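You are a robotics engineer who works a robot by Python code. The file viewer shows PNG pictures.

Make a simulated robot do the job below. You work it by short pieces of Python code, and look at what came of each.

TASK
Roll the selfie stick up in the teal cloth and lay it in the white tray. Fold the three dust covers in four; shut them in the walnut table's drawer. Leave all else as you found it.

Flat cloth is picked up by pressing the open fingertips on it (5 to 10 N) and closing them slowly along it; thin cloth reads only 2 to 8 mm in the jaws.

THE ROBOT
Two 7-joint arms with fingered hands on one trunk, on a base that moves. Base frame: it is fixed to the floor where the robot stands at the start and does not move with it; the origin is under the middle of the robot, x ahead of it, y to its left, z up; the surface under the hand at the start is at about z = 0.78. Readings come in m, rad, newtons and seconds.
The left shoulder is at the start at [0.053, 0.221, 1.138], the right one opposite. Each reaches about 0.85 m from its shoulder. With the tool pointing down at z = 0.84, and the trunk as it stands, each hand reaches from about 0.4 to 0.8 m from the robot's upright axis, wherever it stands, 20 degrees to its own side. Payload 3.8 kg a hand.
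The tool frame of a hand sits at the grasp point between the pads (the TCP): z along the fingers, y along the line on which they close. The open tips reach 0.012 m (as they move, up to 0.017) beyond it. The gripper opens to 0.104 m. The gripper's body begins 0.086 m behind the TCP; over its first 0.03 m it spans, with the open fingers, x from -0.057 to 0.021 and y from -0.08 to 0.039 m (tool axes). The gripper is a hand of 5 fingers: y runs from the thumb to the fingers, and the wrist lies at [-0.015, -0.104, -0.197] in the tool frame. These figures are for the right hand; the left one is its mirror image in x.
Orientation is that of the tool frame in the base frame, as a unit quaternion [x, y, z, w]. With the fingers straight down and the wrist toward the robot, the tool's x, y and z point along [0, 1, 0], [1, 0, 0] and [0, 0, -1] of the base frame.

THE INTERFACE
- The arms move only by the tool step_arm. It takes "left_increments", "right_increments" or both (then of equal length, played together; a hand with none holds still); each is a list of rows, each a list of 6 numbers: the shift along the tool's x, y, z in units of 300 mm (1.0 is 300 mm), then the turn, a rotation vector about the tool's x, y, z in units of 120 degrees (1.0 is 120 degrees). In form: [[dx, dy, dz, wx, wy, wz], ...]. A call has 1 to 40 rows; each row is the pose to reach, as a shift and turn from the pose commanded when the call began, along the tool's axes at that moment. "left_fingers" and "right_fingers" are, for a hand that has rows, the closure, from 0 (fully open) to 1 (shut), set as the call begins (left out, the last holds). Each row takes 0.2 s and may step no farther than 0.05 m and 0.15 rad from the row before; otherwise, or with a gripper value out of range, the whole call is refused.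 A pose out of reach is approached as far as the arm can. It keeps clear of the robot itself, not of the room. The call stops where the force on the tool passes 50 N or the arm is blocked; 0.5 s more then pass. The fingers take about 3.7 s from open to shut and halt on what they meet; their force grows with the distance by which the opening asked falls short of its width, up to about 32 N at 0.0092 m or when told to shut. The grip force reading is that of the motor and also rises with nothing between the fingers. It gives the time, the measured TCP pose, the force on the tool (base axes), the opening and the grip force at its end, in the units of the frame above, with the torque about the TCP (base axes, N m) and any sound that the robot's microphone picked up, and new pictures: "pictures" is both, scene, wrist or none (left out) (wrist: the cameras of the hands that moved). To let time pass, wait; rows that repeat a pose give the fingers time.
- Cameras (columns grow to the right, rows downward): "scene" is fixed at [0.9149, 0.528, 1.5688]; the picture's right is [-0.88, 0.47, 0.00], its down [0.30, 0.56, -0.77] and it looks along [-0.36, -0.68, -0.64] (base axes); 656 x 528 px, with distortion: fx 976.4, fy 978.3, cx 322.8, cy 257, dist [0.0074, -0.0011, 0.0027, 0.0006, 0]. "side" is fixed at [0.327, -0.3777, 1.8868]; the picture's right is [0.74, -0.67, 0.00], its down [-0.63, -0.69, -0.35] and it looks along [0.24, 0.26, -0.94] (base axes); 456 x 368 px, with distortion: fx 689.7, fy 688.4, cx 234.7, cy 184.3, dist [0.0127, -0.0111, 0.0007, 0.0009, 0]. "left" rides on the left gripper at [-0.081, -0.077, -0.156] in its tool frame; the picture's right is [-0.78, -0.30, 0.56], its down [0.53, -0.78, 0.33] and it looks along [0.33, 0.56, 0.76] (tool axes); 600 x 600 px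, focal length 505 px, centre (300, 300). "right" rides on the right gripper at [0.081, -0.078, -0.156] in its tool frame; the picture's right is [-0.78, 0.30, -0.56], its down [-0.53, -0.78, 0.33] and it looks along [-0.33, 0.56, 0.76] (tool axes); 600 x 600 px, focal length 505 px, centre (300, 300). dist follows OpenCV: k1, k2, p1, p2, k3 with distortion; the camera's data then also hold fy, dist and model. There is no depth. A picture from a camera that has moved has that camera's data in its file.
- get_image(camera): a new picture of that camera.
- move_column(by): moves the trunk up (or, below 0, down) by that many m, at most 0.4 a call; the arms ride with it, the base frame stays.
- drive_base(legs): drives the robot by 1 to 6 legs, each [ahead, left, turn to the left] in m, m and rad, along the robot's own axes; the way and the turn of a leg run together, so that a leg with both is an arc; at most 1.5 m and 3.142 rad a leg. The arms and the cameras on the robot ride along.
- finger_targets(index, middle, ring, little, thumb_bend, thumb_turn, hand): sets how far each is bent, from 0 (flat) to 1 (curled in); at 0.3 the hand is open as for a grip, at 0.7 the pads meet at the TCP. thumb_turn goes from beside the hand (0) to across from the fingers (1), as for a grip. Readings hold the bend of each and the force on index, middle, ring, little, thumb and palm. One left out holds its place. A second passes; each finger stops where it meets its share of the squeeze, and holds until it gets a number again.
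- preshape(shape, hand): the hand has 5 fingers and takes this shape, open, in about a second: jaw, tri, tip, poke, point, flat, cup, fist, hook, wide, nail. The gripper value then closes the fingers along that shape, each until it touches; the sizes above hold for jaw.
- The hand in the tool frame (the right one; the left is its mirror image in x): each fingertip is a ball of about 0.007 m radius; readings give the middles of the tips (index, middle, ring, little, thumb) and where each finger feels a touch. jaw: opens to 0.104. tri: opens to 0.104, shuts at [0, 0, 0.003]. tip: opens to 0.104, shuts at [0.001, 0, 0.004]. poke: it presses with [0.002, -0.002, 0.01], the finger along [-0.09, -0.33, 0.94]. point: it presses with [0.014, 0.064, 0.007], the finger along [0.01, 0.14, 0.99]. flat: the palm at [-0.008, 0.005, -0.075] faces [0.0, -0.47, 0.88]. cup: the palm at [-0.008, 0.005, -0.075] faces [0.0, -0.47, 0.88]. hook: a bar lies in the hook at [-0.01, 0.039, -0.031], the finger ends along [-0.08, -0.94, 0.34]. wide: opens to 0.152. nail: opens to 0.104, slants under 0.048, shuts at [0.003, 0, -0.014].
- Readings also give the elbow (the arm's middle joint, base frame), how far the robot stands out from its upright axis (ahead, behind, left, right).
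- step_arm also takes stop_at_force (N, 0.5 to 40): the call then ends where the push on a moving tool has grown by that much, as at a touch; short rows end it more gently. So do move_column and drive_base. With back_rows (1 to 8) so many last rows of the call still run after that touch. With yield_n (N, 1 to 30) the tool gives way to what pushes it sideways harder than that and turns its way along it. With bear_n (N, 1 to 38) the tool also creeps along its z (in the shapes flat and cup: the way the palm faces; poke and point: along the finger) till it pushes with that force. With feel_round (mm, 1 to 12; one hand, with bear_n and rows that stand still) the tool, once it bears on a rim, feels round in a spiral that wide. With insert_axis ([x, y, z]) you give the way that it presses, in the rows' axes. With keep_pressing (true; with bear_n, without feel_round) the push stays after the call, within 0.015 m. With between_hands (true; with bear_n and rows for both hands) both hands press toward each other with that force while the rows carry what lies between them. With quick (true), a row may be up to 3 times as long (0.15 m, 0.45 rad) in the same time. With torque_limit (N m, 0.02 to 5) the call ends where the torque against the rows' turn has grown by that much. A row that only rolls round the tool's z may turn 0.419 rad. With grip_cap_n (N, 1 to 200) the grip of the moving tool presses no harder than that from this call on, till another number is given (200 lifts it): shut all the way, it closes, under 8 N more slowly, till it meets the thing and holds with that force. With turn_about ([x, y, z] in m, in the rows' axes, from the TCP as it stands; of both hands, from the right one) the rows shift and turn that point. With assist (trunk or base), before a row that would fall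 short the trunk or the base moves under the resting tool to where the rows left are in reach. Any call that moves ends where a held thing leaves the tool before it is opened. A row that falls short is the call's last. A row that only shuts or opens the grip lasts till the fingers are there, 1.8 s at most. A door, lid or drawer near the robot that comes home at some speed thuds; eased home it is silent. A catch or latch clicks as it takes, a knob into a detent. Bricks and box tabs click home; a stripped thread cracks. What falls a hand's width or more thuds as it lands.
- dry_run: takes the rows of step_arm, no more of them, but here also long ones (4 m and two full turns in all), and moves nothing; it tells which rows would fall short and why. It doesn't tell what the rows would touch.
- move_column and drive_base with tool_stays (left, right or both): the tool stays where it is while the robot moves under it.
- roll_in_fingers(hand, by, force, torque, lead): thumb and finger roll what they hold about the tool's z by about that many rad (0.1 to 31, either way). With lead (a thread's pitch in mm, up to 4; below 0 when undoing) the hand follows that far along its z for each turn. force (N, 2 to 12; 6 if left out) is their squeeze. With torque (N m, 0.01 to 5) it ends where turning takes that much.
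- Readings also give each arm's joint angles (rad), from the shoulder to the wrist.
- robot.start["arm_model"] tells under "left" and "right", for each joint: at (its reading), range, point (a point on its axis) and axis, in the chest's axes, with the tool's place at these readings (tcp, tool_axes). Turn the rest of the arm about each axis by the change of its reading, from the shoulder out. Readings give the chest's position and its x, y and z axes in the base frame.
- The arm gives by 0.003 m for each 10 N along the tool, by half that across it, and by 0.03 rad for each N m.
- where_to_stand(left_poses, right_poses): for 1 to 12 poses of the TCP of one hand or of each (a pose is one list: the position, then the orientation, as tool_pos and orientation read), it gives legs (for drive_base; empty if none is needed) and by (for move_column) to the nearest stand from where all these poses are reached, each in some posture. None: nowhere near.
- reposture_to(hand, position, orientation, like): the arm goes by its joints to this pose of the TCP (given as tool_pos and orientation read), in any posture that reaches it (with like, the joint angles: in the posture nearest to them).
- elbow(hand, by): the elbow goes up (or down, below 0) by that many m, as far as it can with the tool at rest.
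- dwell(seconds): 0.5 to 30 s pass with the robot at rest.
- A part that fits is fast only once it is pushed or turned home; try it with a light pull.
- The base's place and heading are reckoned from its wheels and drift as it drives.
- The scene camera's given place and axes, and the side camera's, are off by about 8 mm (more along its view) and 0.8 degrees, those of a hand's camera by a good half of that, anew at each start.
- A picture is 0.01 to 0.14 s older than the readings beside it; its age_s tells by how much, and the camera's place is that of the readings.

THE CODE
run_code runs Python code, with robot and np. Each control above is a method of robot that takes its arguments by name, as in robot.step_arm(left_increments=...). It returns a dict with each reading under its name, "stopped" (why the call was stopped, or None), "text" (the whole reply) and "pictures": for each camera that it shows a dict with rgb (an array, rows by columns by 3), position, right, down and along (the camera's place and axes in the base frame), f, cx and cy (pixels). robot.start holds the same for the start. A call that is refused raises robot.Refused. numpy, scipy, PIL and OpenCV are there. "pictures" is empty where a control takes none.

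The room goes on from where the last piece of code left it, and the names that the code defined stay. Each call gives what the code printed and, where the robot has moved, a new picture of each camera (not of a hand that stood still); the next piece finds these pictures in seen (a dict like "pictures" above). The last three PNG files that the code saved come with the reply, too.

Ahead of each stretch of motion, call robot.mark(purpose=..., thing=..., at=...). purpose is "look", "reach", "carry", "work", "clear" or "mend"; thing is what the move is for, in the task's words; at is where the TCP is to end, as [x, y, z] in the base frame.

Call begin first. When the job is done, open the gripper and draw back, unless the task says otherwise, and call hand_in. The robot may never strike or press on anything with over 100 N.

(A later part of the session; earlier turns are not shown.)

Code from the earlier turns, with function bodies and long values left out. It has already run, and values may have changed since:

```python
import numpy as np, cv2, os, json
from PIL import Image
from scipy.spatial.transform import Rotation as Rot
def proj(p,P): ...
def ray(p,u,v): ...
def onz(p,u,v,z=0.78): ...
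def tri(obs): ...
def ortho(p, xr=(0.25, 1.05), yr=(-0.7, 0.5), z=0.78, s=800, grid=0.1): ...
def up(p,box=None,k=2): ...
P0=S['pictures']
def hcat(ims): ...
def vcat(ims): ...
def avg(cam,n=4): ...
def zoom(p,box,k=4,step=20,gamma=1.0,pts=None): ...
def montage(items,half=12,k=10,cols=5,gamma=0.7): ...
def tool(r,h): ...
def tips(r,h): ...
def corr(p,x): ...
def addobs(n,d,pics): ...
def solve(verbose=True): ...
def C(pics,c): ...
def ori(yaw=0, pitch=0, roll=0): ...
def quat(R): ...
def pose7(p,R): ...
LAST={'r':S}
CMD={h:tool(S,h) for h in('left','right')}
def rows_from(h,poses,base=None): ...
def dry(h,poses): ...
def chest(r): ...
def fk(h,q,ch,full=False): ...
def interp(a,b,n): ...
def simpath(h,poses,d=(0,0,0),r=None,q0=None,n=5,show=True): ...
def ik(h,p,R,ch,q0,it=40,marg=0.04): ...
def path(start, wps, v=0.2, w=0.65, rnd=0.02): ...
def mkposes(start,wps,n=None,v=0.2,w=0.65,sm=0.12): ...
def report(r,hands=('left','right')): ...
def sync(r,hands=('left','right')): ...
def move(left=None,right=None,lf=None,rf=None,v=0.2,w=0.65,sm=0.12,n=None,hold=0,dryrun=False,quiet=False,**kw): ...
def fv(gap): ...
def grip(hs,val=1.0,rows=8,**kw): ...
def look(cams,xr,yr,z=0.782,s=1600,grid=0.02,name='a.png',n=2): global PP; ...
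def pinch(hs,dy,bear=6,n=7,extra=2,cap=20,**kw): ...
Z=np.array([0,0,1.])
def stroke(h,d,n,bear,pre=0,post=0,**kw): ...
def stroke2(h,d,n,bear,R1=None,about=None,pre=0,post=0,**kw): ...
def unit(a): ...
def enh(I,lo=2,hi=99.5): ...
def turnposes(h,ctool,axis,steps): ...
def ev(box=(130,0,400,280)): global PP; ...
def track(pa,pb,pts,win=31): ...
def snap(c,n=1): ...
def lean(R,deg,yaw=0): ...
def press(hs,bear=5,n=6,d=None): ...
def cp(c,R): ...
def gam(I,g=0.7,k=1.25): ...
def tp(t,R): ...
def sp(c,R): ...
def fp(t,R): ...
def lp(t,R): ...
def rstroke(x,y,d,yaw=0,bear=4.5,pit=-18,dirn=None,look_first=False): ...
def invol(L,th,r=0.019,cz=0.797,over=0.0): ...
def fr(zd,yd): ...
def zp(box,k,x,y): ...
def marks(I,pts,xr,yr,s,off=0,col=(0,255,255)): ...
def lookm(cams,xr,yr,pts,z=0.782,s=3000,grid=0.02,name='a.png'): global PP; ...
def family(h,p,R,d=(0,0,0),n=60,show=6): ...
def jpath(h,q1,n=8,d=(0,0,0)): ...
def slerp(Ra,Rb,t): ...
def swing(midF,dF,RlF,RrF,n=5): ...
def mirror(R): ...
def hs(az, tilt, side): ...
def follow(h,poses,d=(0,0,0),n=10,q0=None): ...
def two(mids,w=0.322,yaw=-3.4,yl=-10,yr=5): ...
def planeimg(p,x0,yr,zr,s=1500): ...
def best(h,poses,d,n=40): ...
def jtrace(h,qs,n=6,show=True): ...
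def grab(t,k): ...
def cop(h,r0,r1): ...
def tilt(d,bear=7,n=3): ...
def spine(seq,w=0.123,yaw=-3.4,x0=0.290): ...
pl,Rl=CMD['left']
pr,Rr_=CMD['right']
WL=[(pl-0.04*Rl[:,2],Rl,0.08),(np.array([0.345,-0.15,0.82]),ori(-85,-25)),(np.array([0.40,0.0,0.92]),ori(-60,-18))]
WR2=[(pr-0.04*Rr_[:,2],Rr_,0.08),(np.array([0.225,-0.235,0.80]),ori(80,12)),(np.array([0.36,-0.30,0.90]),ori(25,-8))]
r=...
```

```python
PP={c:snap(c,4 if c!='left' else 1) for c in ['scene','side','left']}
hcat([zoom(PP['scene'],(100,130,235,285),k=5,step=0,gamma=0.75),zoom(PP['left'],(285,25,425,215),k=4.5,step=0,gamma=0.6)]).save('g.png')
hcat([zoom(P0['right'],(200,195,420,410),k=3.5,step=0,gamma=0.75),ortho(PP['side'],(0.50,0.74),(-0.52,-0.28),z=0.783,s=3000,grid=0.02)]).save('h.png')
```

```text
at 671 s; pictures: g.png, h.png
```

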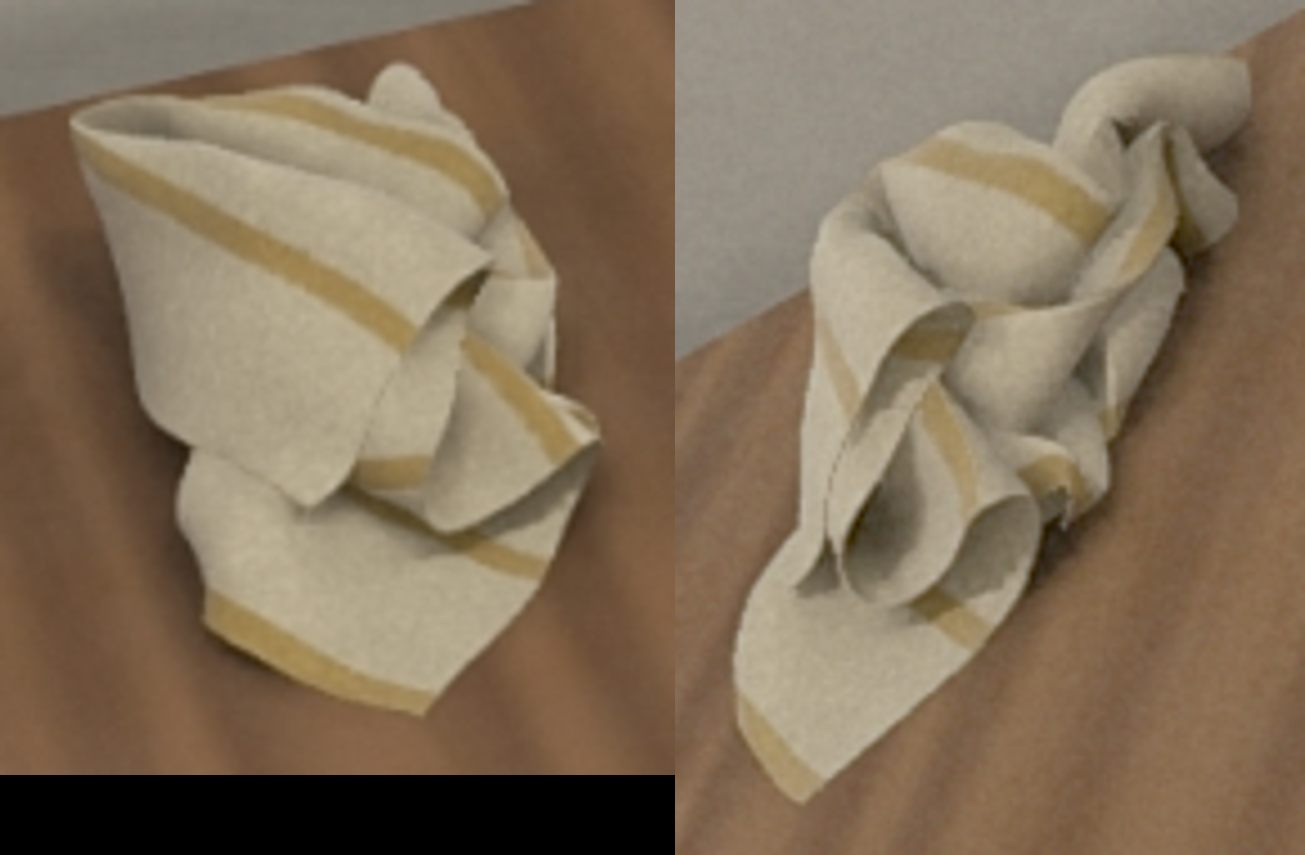

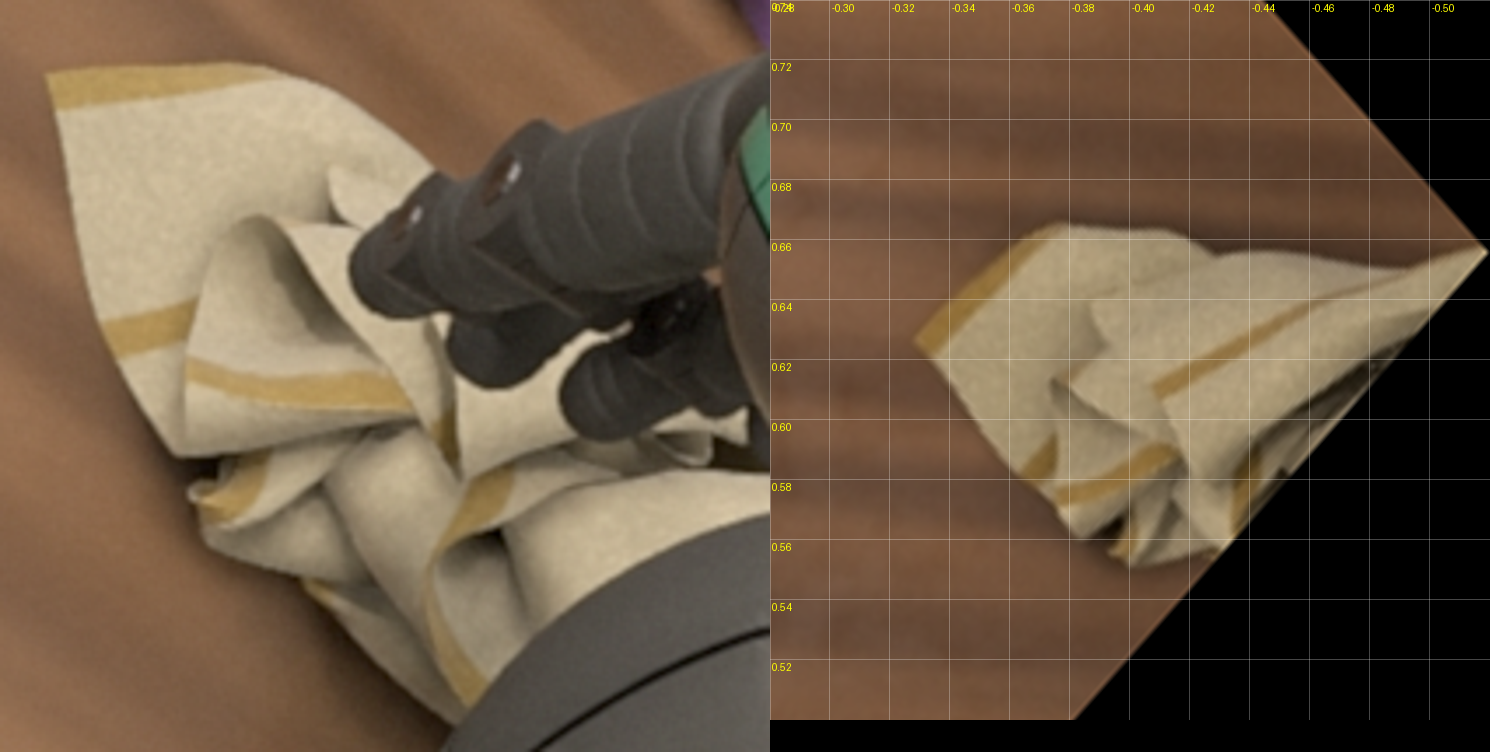

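```python
robot.mark(purpose="reach",thing="yellow dust cover",at=[0.624,-0.361,0.795])
r=robot.drive_base(legs=[[0.0,0.0,0.26]]); LAST['r']=r; sync(r); print(r['robot x, y, heading'],r['stopped'],r['stands out']); report(r)
RY=ori(-10,-0.5); PY=np.array([0.6245,-0.3615,0.815])
W=[(np.array([0.58,-0.31,0.875]),ori(-2,-4)),(PY+Z*0.02,RY),(PY,RY,0.08)]
r=move(right=W+[(PY-Z*0.025,RY)],dryrun=True)
if 'every row is in reach' in r['text']:
    r=move(right=W,rf=fv(0.034),v=0.18)
    TR=tips(r,'right'); print(TR[[0,1,4]])
    lookm(['right','scene'],(0.54,0.72),(-0.45,-0.29),[TR[0],TR[1],TR[4]],z=0.783,s=3600,name='g.png')
```

```text
[-0.0679, 0.0287, -0.042] None [0.56, 0.39, 0.56, 0.51]
t=672.0 stopped: None []
  left [0.3923 0.118  0.9202] ypr [-45.4 -17.6   0.2] F [0.3, -0.5, 0.1] gap 0.0258 grip 0.0 ff [0.1, 0.1, 0.0, 0.1, 0.0, 0.0] q [ 1.17  1.27 -1.2   2.31  0.98 -0.65  0.44] elb [0.1  0.51 1.09]
  right [ 0.4292 -0.1804  0.8992] ypr [39.5 -7.8 -0.4] F [0.2, 0.1, -0.5] gap 0.0238 grip 0.1 ff [0.0, 0.0, 0.1, 0.0, 0.0, 0.0] q [ 0.5   0.82 -0.27  2.04  1.09 -1.23 -0.15] elb [ 0.06 -0.41  0.96]
12 rows; every row is in reach
right 
t=674.6 stopped: None []
  right [ 0.6248 -0.3603  0.8151] ypr [-9.8 -0.6  0.1] F [0.3, 0.4, 0.2] gap 0.0302 grip 0.0 ff [0.0, 0.0, 0.1, 0.0, 0.1, 0.1] q [ 1.03  0.49 -0.42  0.94  0.54 -1.05  0.17] elb [ 0.19 -0.33  0.99]
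[[ 0.6498 -0.3554  0.811 ]
 [ 0.6466 -0.3737  0.8112]
 [ 0.5997 -0.3564  0.8126]]
at 675 s; pictures: scene, right, left, side, g.png
```

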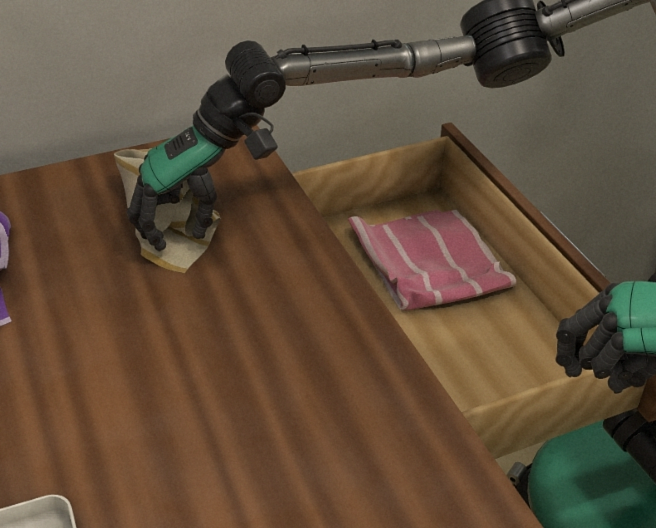

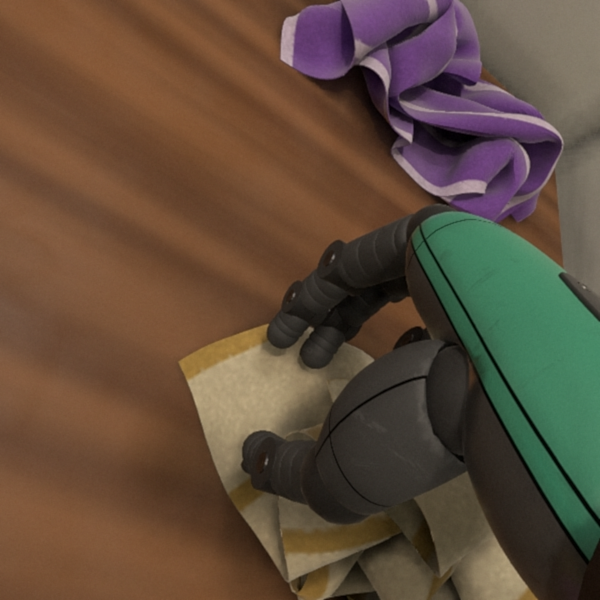

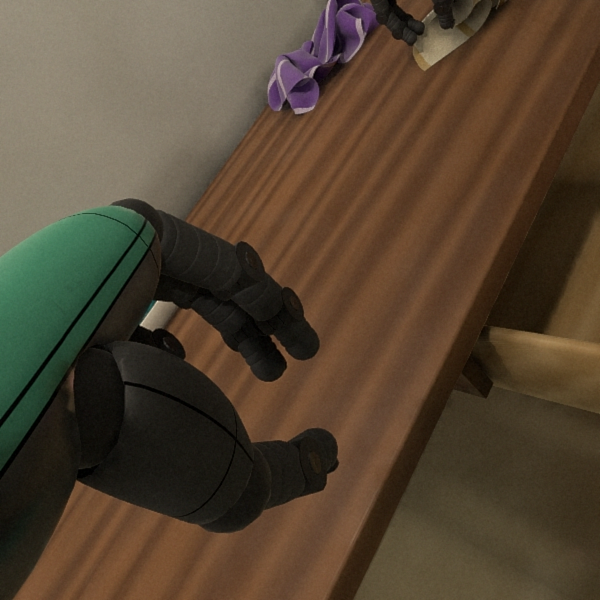

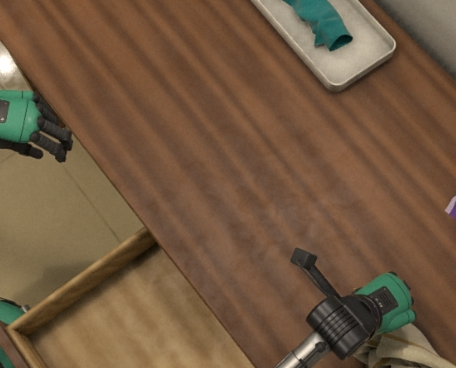

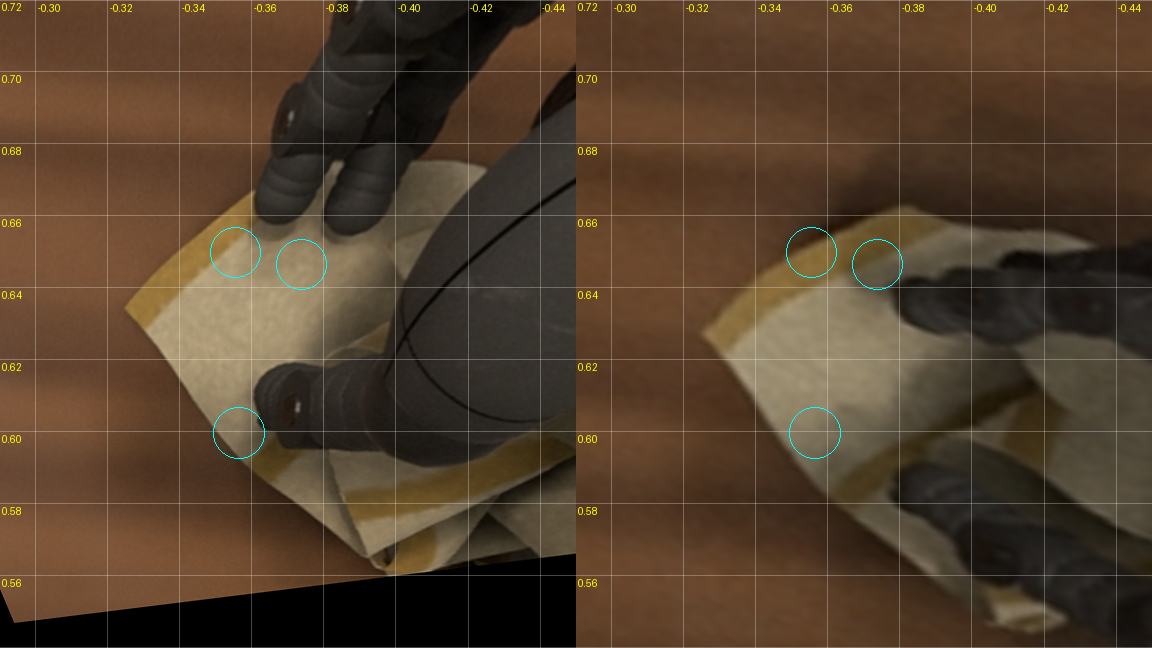

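```python
def presspinch(hs,bear=7,dy=0.002,lo=-0.004,hi=0.025):
    r0=LAST['r']; r=press(hs,bear=bear,n=6)
    for it in range(3):
        c={h:cop(h,r0,r) for h in hs}; print('cop',c)
        d={h:(0.9 if c[h][1][1]<-0.02 else 0.5 if c[h][1][1]<lo else -0.8 if c[h][1][1]>hi else 0.0) for h in hs}
        if all(v==0 for v in d.values()) and all(c[h][0]>3 for h in hs): break
        r=tilt(d,bear=bear)
    return pinch(hs,dy,bear=bear+1,n=9,extra=2,cap=20)
r=move(right=[(np.array([0.6295,-0.3635,0.801]),ori(-9,-0.5))],v=0.06,hold=1)
r=presspinch(['right'])
gam(Image.fromarray(snap('right')['rgb'])).save('h.png')
pr,Rr_=CMD['right']
robot.mark(purpose="carry",thing="yellow dust cover",at=[0.55,-0.1,1.25])
r=move(right=[(pr+np.array([-0.004,0.02,0.045]),Rr_)],v=0.08)
```

```text
t=675.8 stopped: None []
  right [ 0.6295 -0.3629  0.8011] ypr [-8.9 -0.6  0.1] F [0.3, 0.3, 0.1] gap 0.0302 grip 0.0 ff [0.1, 0.0, 0.1, 0.1, 0.1, 0.0] q [ 1.05  0.47 -0.43  0.85  0.55 -1.    0.11] elb [ 0.19 -0.33  1.  ]
t=677.5 stopped: None []
  right [ 0.6296 -0.3624  0.7938] ypr [-8.9 -0.5  0.2] F [0.1, 0.4, 6.6] gap 0.0345 grip 0.0 ff [0.1, 0.1, 0.0, 0.1, 0.1, 0.1] q [ 1.05  0.46 -0.43  0.82  0.55 -0.98  0.1 ] elb [ 0.2  -0.32  0.99]
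cop {'right': (np.float64(6.5), array([-0.0019, -0.0212]))}
t=678.6 stopped: None []
  right [ 0.6309 -0.3626  0.7941] ypr [-9.1 -0.1  0.2] F [0.6, 0.6, 6.9] gap 0.0331 grip 0.0 ff [0.0, 0.0, 0.0, 0.0, 0.0, 0.0] q [ 1.07  0.45 -0.43  0.8   0.55 -0.98  0.1 ] elb [ 0.2  -0.32  1.  ]
cop {'right': (np.float64(6.8), array([0.0134, 0.0123]))}
t=682.7 stopped: None []
  right [ 0.6318 -0.3623  0.794 ] ypr [-8.9  0.2  0.1] F [-1.3, 1.5, 9.4] gap 0.0 grip 20.5 ff [0.1, 0.0, 0.0, 0.0, 0.1, 0.0] q [ 1.08  0.44 -0.43  0.77  0.55 -0.98  0.09] elb [ 0.2  -0.32  1.  ]
['left_fingertips: [[-0.0092, 0.02, 0.0044], [0.0094, 0.0202, 0.004], [0.0251, -0.007, -0.0548], [0.0364, -0.0079, -0.0625], [0.0004, -0.0214, 0.0027]]', 'right_fingertips: [[0.0073, -0.0021, 0.0025], [-0.0088, 0.0041, 0.0033], [-0.0257, -0.0057, -0.0649], [-0.0374, -0.0064, -0.0714], [-0.0024, -0.0055, 0.0036]]']
t=684.0 stopped: None []
  right [ 0.6275 -0.3436  0.8331] ypr [-8.9  0.4  0. ] F [0.4, 0.4, -0.2] gap 0.0 grip 19.7 ff [0.0, 0.0, 0.1, 0.1, 0.0, 0.0] q [ 1.06  0.47 -0.43  0.95  0.53 -1.12  0.17] elb [ 0.2  -0.33  1.  ]
at 684 s; pictures: scene, right, side, h.png
```

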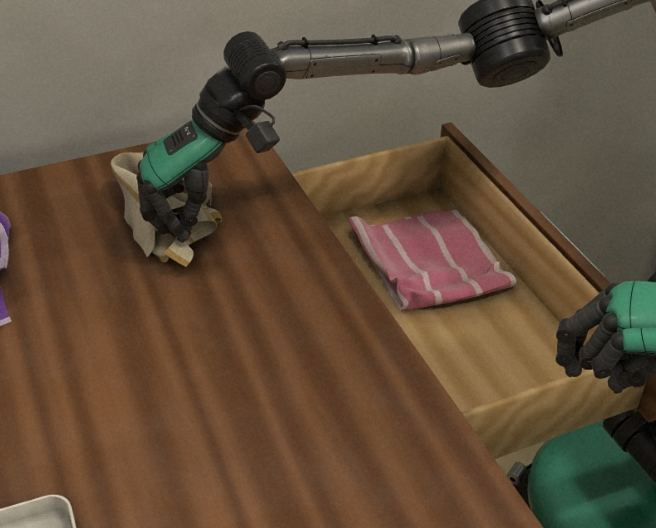

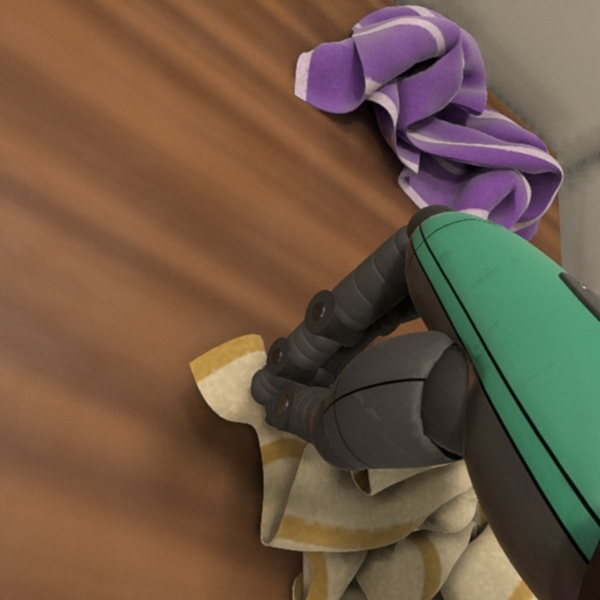

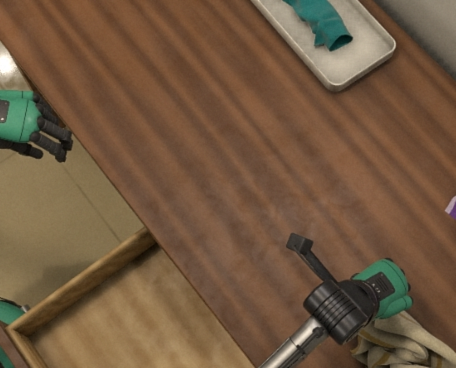

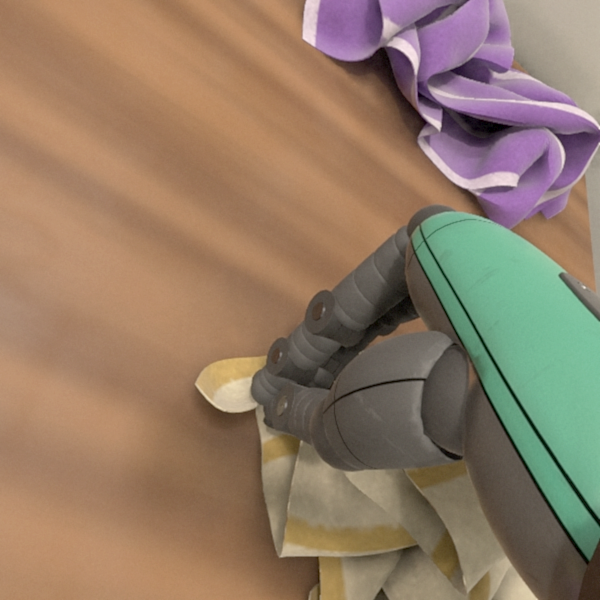

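```python
WR2=[(np.array([0.62,-0.33,0.98]),ori(-5,-12,8)),(np.array([0.58,-0.22,1.18]),ori(0,-30,15)),(np.array([0.56,-0.14,1.26]),ori(0,-38,18))]
WL=[(np.array([0.47,0.07,0.96]),hs(-50,25,1))]
r=move(left=WL,right=WR2,dryrun=True); simpath('right',WR2); simpath('left',WL)
if 'every row is in reach' in r['text']:
    r=move(left=WL,right=WR2,lf=fv(0.03),v=0.18,hold=3)
```

```text
15 rows; every row is in reach
left 
   right [ 0.62 -0.33  0.98] err 0.000 0.00 (max 0.000 0.00) q [ 1.04  0.6  -0.3   1.32  0.7  -1.22  0.19] elbow [ 0.18 -0.36  1.01] wrist [ 0.47 -0.36  1.15]
   right [ 0.58 -0.22  1.18] err 0.000 0.00 (max 0.000 0.00) q [ 1.2   0.59 -0.29  1.69  0.77 -1.31  0.4 ] elbow [ 0.2  -0.36  1.04] wrist [ 0.4  -0.29  1.29]
   right [ 0.56 -0.14  1.26] err 0.000 0.00 (max 0.000 0.00) q [ 1.36  0.52 -0.41  1.77  0.69 -1.31  0.59] elbow [ 0.22 -0.34  1.07] wrist [ 0.37 -0.22  1.34]
   left [0.47 0.07 0.96] err 0.000 0.00 (max 0.000 0.00) q [ 0.54  0.69 -0.74  2.27 -0.12 -1.15  2.24] elbow [0.11 0.41 0.93] wrist [0.27 0.14 1.03]
t=688.1 stopped: None []
  left [0.47   0.0705 0.9599] ypr [ 40.   0. -65.] F [0.2, 0.0, -0.1] gap 0.0287 grip 0.0 ff [0.1, 0.0, 0.0, 0.0, 0.0, 0.0] q [ 0.58  0.72 -0.78  2.27 -0.11 -1.16  2.28] elb [0.11 0.42 0.94]
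  right [ 0.5617 -0.1397  1.2535] ypr [  0.1 -37.5  18. ] F [0.6, -0.2, -0.7] gap 0.0 grip 20.2 ff [0.0, 0.0, 0.1, 0.1, 0.0, 0.0] q [ 1.3   0.41 -0.31  1.77  0.61 -1.37  0.5 ] elb [ 0.23 -0.32  1.05]
at 688 s; pictures: scene, right, left, side
```

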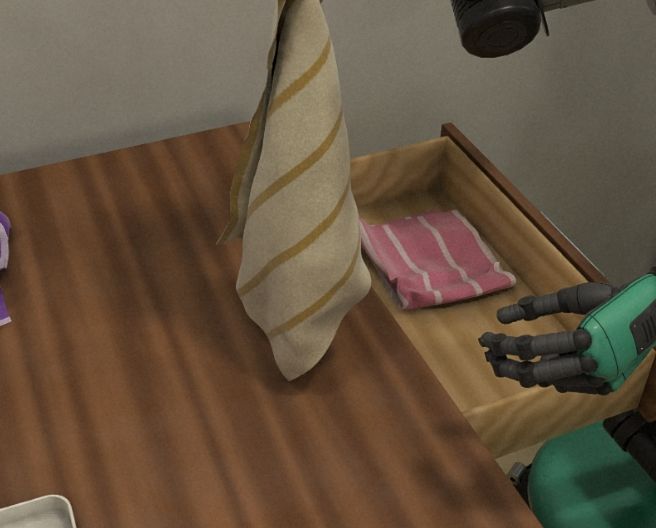

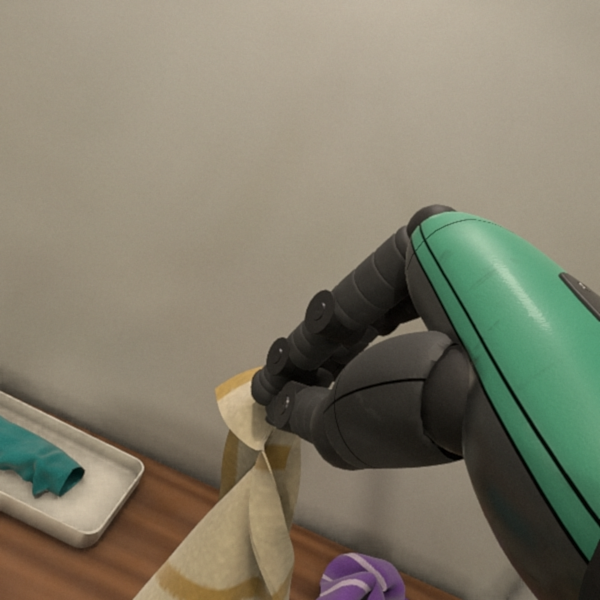

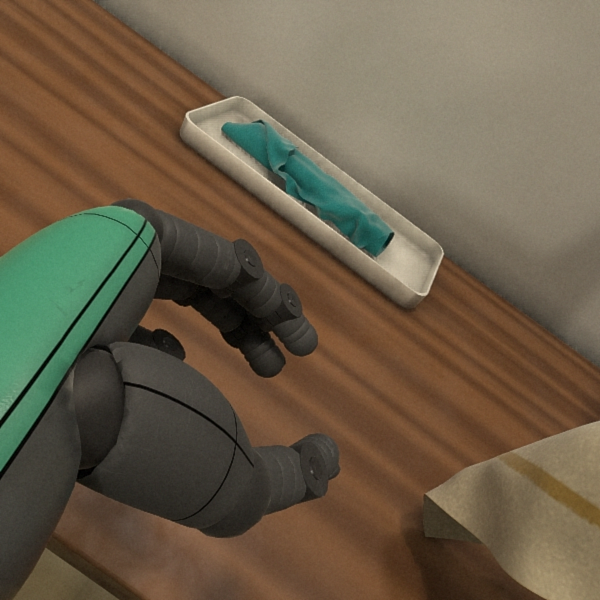

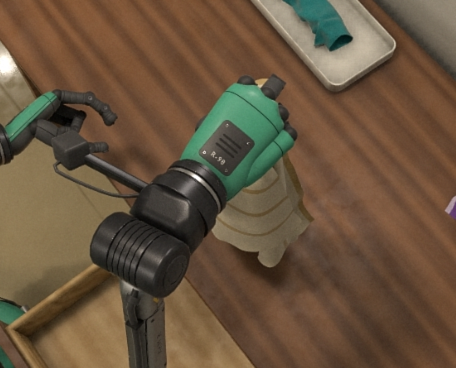

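```python
PP={c:snap(c,4 if c in('side','scene') else 1) for c in ['scene','side','left','right']}; C_,S=PP['scene'],PP['side']
hcat([zoom(C_,(195,0,395,400),k=2.6,step=20,gamma=0.8),zoom(S,(195,130,335,285),k=6.5,step=10,gamma=0.7)]).save('g.png')
print(tri([(C_,217,243),(S,314,221)]))
```

```text
(array([ 0.6211, -0.224 ,  0.9014]), [0.7232716688355086, 0.5173285431801538])
at 691 s; pictures: g.png
```

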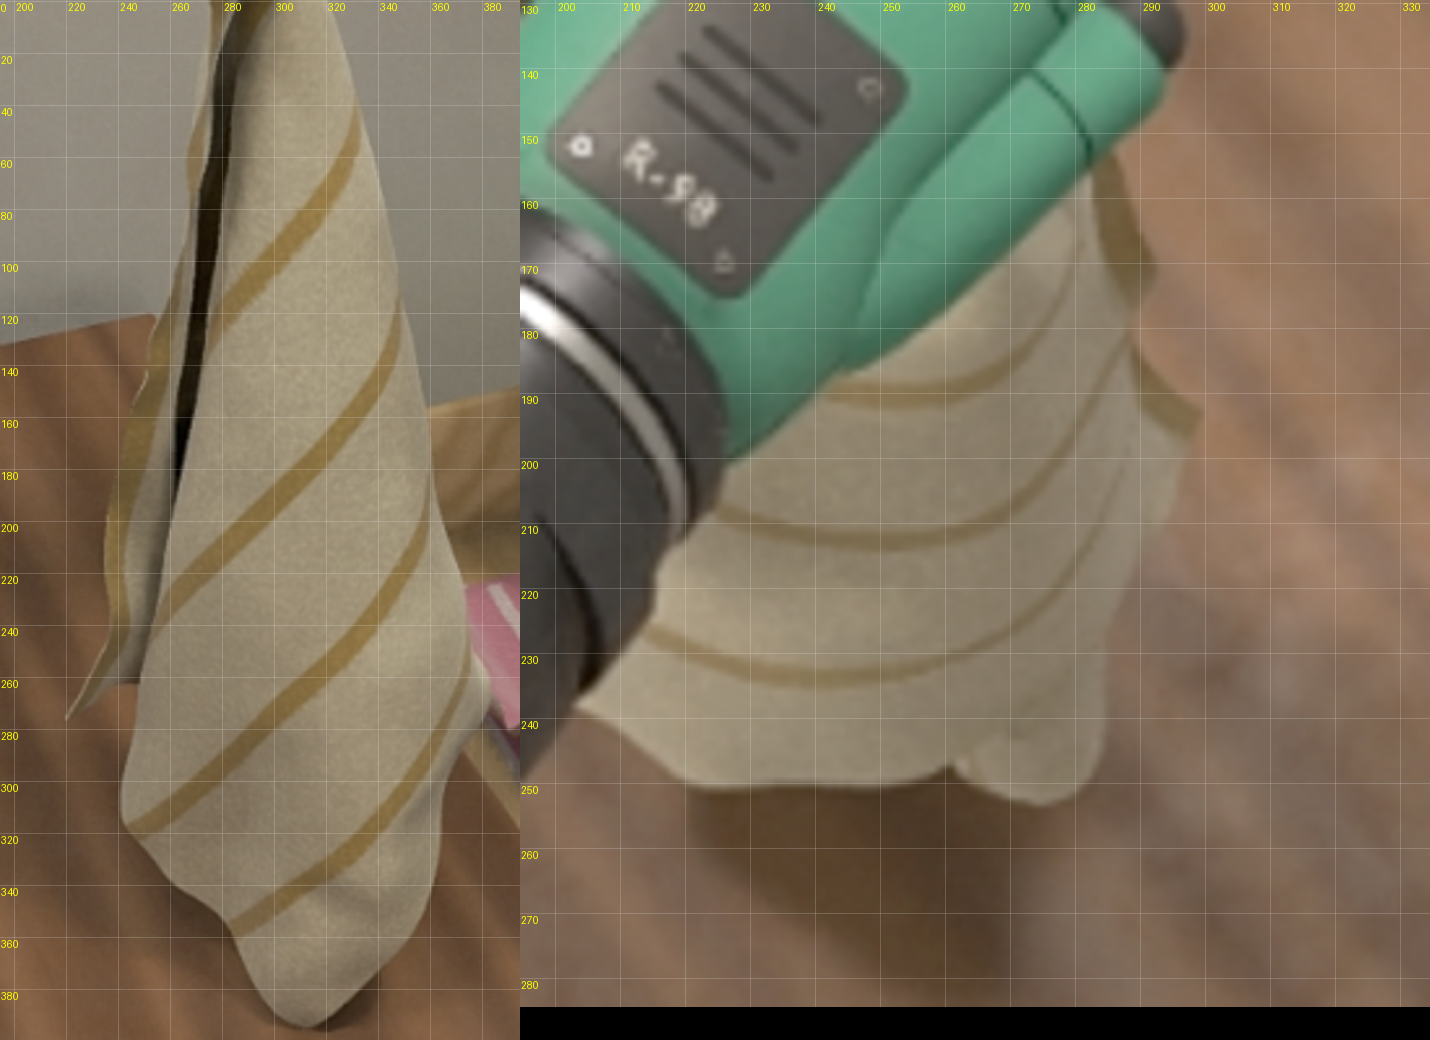

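```python
pt={}
for nm,(a,b) in dict(Y4=((220,276),(299.5,193)),knee=((241,243),(288.5,182)),up=((238,200),(292,170)),bot=((236,262),(296,207)),bot2=((248,262),(289,219)),tip=((312,394),(203,238))).items():
    pt[nm],e=tri([(C_,*a),(S,*b)]); print(nm,pt[nm].round(4),np.round(e,1))
Rr_=CMD['right'][1]
for dyaw in (50,70,90):
    Rn=Rot.from_euler('z',dyaw,degrees=True).as_matrix()@Rr_
    print(dyaw); simpath('right',[(np.array([0.56,-0.12,1.27]),Rn)],n=10)
```

```text
Y4 [ 0.6371 -0.1772  0.8978] [0.3 0.2]
knee [ 0.6199 -0.1634  0.9458] [2.3 1.5]
up [ 0.6195 -0.1656  0.9973] [1.9 1.3]
bot [ 0.6157 -0.1895  0.8995] [2.  1.4]
bot2 [ 0.5988 -0.1947  0.8889] [1.  0.7]
tip [ 0.5331 -0.1072  0.7346] [24.7 16.2]
50
   right [ 0.56 -0.12  1.27] err 0.000 0.00 (max 0.000 0.00) q [ 1.59  0.37 -0.29  1.    1.58 -1.45 -0.43] elbow [ 0.25 -0.3   1.13] wrist [ 0.49 -0.32  1.35]
70
   right [ 0.56 -0.12  1.27] err 0.011 0.04 (max 0.011 0.04) q [ 1.91  0.23 -0.33  0.3   1.72 -1.71 -0.88] elbow [ 0.25 -0.26  1.22] wrist [ 0.55 -0.33  1.34]
90
   right [ 0.56 -0.12  1.27] err 0.051 0.16 (max 0.051 0.16) q [ 1.88  0.21 -0.34  0.3   1.82 -1.88 -0.96] elbow [ 0.25 -0.26  1.21] wrist [ 0.55 -0.32  1.33]
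at 691 s; pictures: none, as the robot has not moved
```

```python
Rn=Rot.from_euler('z',88,degrees=True).as_matrix()@Rr_
WR2=[(np.array([0.49,-0.12,1.28]),Rn)]
WL=[(np.array([0.485,0.065,0.955]),hs(-65,18,1))]
r=move(left=WL,right=WR2,dryrun=True); simpath('right',WR2,n=10)
if 'every row is in reach' in r['text']:
    r=move(left=WL,right=WR2,v=0.1,w=0.55,hold=4)
```

```text
14 rows; right hand would fall short: row 13, 14 (row 13: joint 6 at its end (1 is at the shoulder); short by 0.003 m and 0.087 rad; no clear posture reaches the last pose from here; it does with the base 0.1 m ahead and 0.0 to the left; it does with the tool turned by [0.349, -0.227, -0.314] rad about the base axes; with assist the robot looks for a place from which the rows are in reach)
left 
   right [ 0.49 -0.12  1.28] err 0.009 0.03 (max 0.009 0.03) q [ 1.94  0.24 -0.5   0.3   2.01 -1.97 -0.89] elbow [ 0.25 -0.26  1.23] wrist [ 0.54 -0.32  1.36]
at 691 s; pictures: scene, side
```

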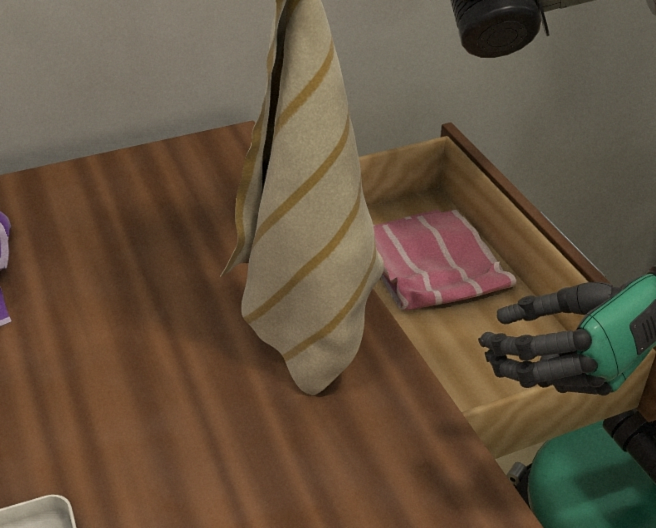

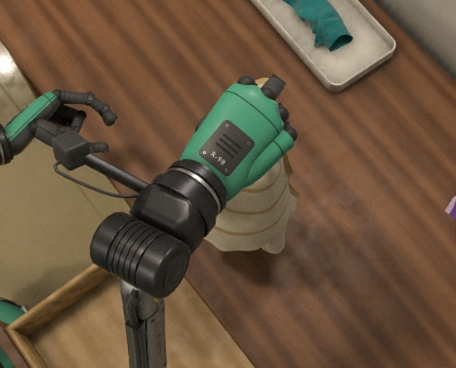

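```python
WR2=[(np.array([0.50,-0.12,1.275]),ori(84,-38,-3))]
r=move(left=WL,right=WR2,dryrun=True); simpath('right',WR2,n=10)
if 'every row is in reach' in r['text']:
    r=move(left=WL,right=WR2,v=0.1,w=0.55,hold=4)
```

```text
12 rows; every row is in reach
left 
   right [ 0.5   -0.12   1.275] err 0.000 0.00 (max 0.000 0.00) q [ 1.63  0.41 -0.34  1.    1.84 -1.65 -0.78] elbow [ 0.24 -0.31  1.14] wrist [ 0.48 -0.32  1.37]
t=695.1 stopped: None []
  left [0.485  0.0653 0.9551] ypr [ 25.2   0.1 -71.8] F [0.0, -0.2, -0.1] gap 0.0287 grip 0.1 ff [0.1, 0.0, 0.0, 0.0, 0.1, 0.0] q [ 0.58  0.86 -0.76  2.15  0.06 -0.67  2.27] elb [0.1  0.45 0.96]
  right [ 0.5025 -0.1197  1.2686] ypr [ 83.6 -37.7  -2.5] F [0.2, -0.5, -1.8] gap 0.0 grip 20.2 ff [0.0, 0.0, 0.0, 0.0, 0.1, 0.0] q [ 1.59  0.3  -0.15  1.    1.65 -1.74 -0.76] elb [ 0.25 -0.29  1.13]
at 695 s; pictures: scene, right, left, side
```

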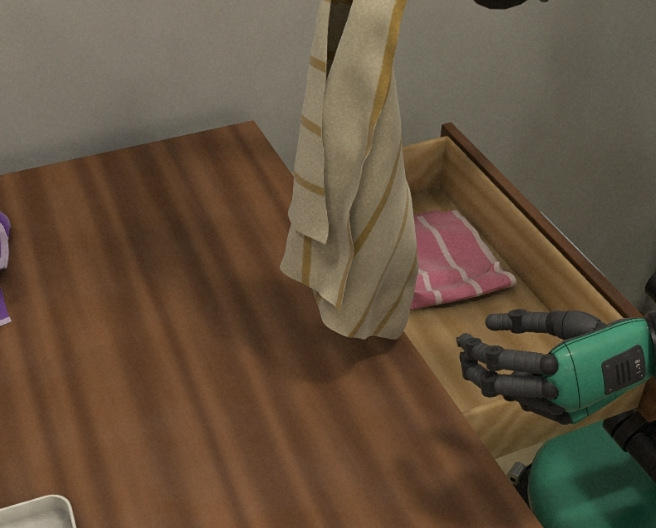

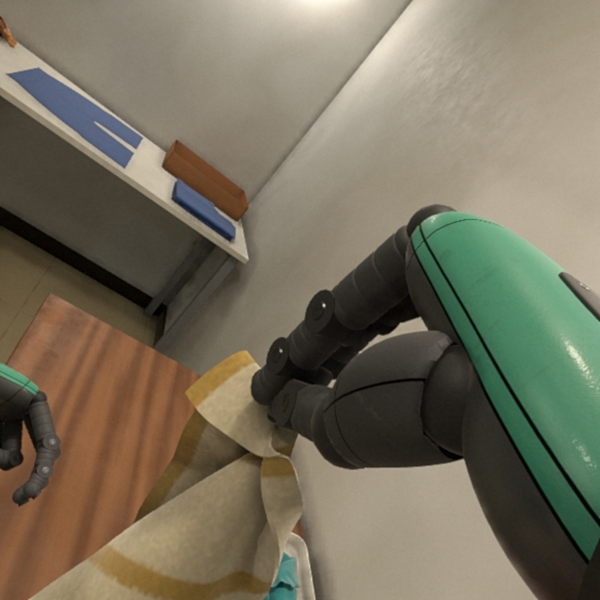

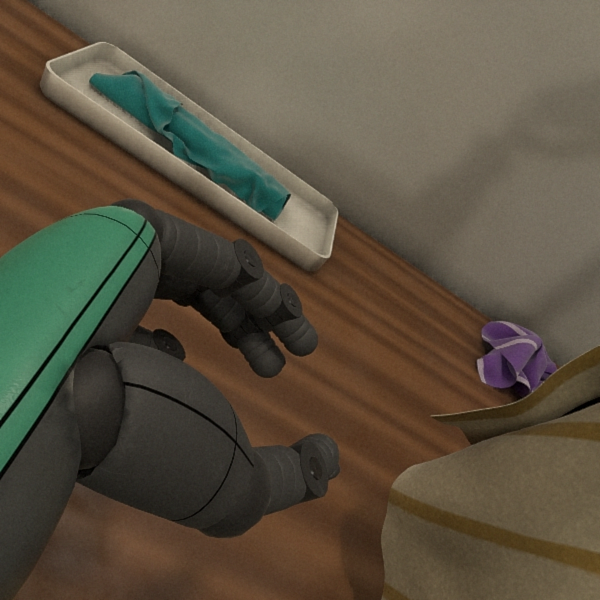

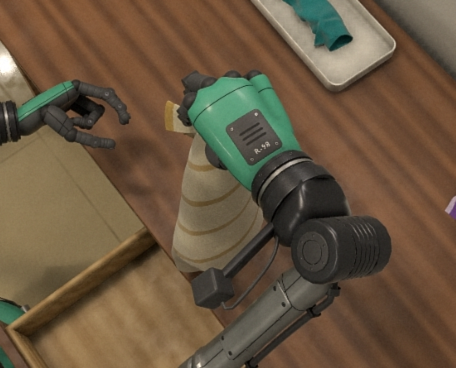

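```python
PP={c:snap(c,1) for c in ['scene','left']}; C_,Lc=PP['scene'],PP['left']; c2=snap('scene',1)
print(np.abs(C_['rgb'][150:340,270:420].astype(int)-c2['rgb'][150:340,270:420]).mean())
hcat([zoom(C_,(260,120,430,360),k=3.8,step=20,gamma=0.8),zoom(Lc,(370,320,600,560),k=3.8,step=20,gamma=0.55)]).save('g.png')
```

```text
1.992374269005848
at 696 s; pictures: g.png
```

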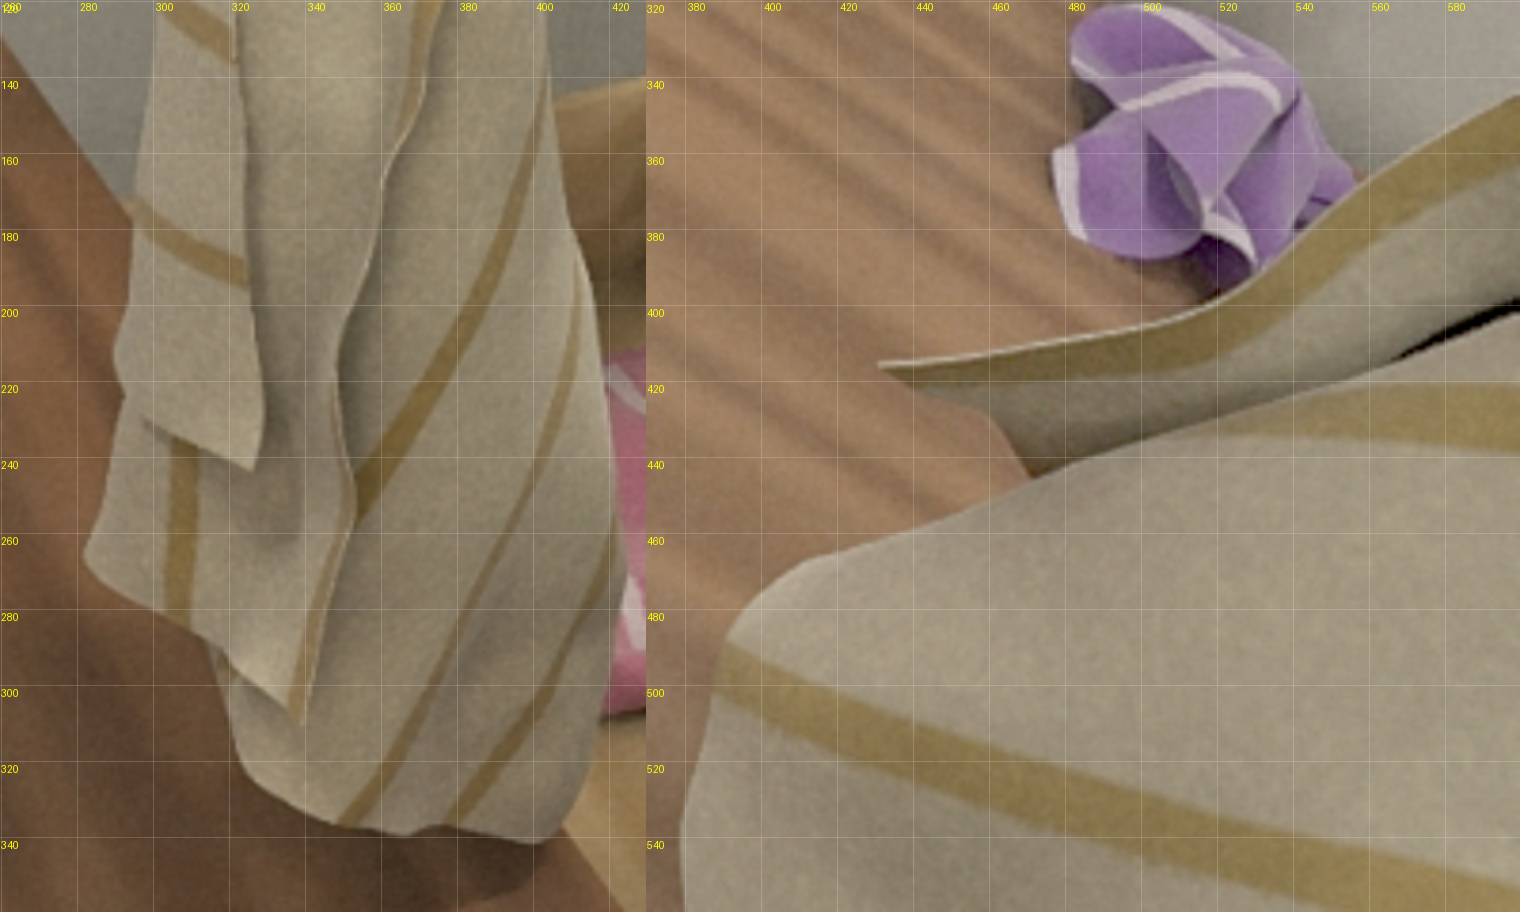

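```python
pt={}
for nm,(a,b) in dict(Y4=((339,311),(431,416)),knee=((353,254),(520,398)),up=((348,215),(556,369)),bot=((316,290),(460,429)),s1=((307,284),(472,445)),body=((321,316),(412,467))).items():
    pt[nm],e=tri([(C_,*a),(Lc,*b)]); print(nm,pt[nm].round(4),np.round(e,1))
def frame(P,Pu,Pb):
    u1=Pu-P;u2=Pb-P;u1/=np.linalg.norm(u1);u2/=np.linalg.norm(u2);n=np.cross(u1,u2);n/=np.linalg.norm(n); print('u1',u1.round(2),'u2',u2.round(2),'ang %.0f'%np.degrees(np.arccos(u1@u2)),'n',n.round(2)); return u1,u2,n
u1,u2,nD=frame(pt['Y4'],pt['knee'],pt['bot'])
```

```text
Y4 [ 0.5623 -0.0561  0.9137] [4.4 7.1]
knee [ 0.5449 -0.0652  0.9697] [ 6.1 11.7]
up [ 0.5477 -0.072   1.0003] [16.3 33.2]
bot [ 0.5694 -0.0896  0.9118] [ 8.  12.7]
s1 [ 0.5697 -0.1087  0.9043] [ 8.  12.7]
body [ 0.5618 -0.089   0.8703] [10.6 16.1]
u1 [-0.29 -0.15  0.94] u2 [ 0.21 -0.98 -0.06] ang 88 n [0.93 0.18 0.32]
at 696 s; pictures: none, as the robot has not moved
```

```python
Lc0=Lc
RG=fr(u2*np.cos(np.radians(12))-u1*np.sin(np.radians(12)),nD+np.array([0,0,-0.12])); print(RG.round(2))
G=pt['Y4']+0.022*u1+0.017*u2
W=[(G-0.05*RG[:,2],RG)]
r=move(left=W+[(G,RG)],dryrun=True)
if 'every row is in reach' in r['text']:
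    robot.mark(purpose="reach",thing="yellow dust cover",at=list(map(float,G)))
    r=move(left=W,v=0.1,hold=1); print(G,tips(r,'left')[[0,1,4]])
    PP={c:snap(c,1) for c in ['scene','left','side']}; C_,Lc,S=PP['scene'],PP['left'],PP['side']
    hcat([zoom(C_,(270,200,450,370),k=4,step=20,gamma=0.75,pts=[proj(C_,x) for x in (pt['Y4'],G)]),zoom(Lc,(220,260,520,560),k=2.6,step=20,gamma=0.55,pts=[proj(Lc,x) for x in (pt['Y4'],G,pt['bot'],pt['knee'])])]).save('g.png')
```

```text
[[ 0.14  0.95  0.27]
 [ 0.3   0.21 -0.93]
 [-0.94  0.21 -0.25]]
6 rows; every row is in reach
left 
t=697.7 stopped: None []
  left [ 0.5464 -0.0299  0.9459] ypr [ 12.4 -12.3 -74.8] F [-0.1, 0.2, -0.2] gap 0.0287 grip 0.1 ff [0.1, 0.0, 0.0, 0.0, 0.0, 0.0] q [ 0.82  0.56 -0.94  1.69 -0.02 -0.28  2.1 ] elb [0.17 0.37 0.95]
[ 0.5594 -0.0761  0.9335] [[ 0.567  -0.0323  0.9577]
 [ 0.5701 -0.0261  0.9411]
 [ 0.5247 -0.0367  0.9401]]
at 698 s; pictures: scene, left, side, g.png
```

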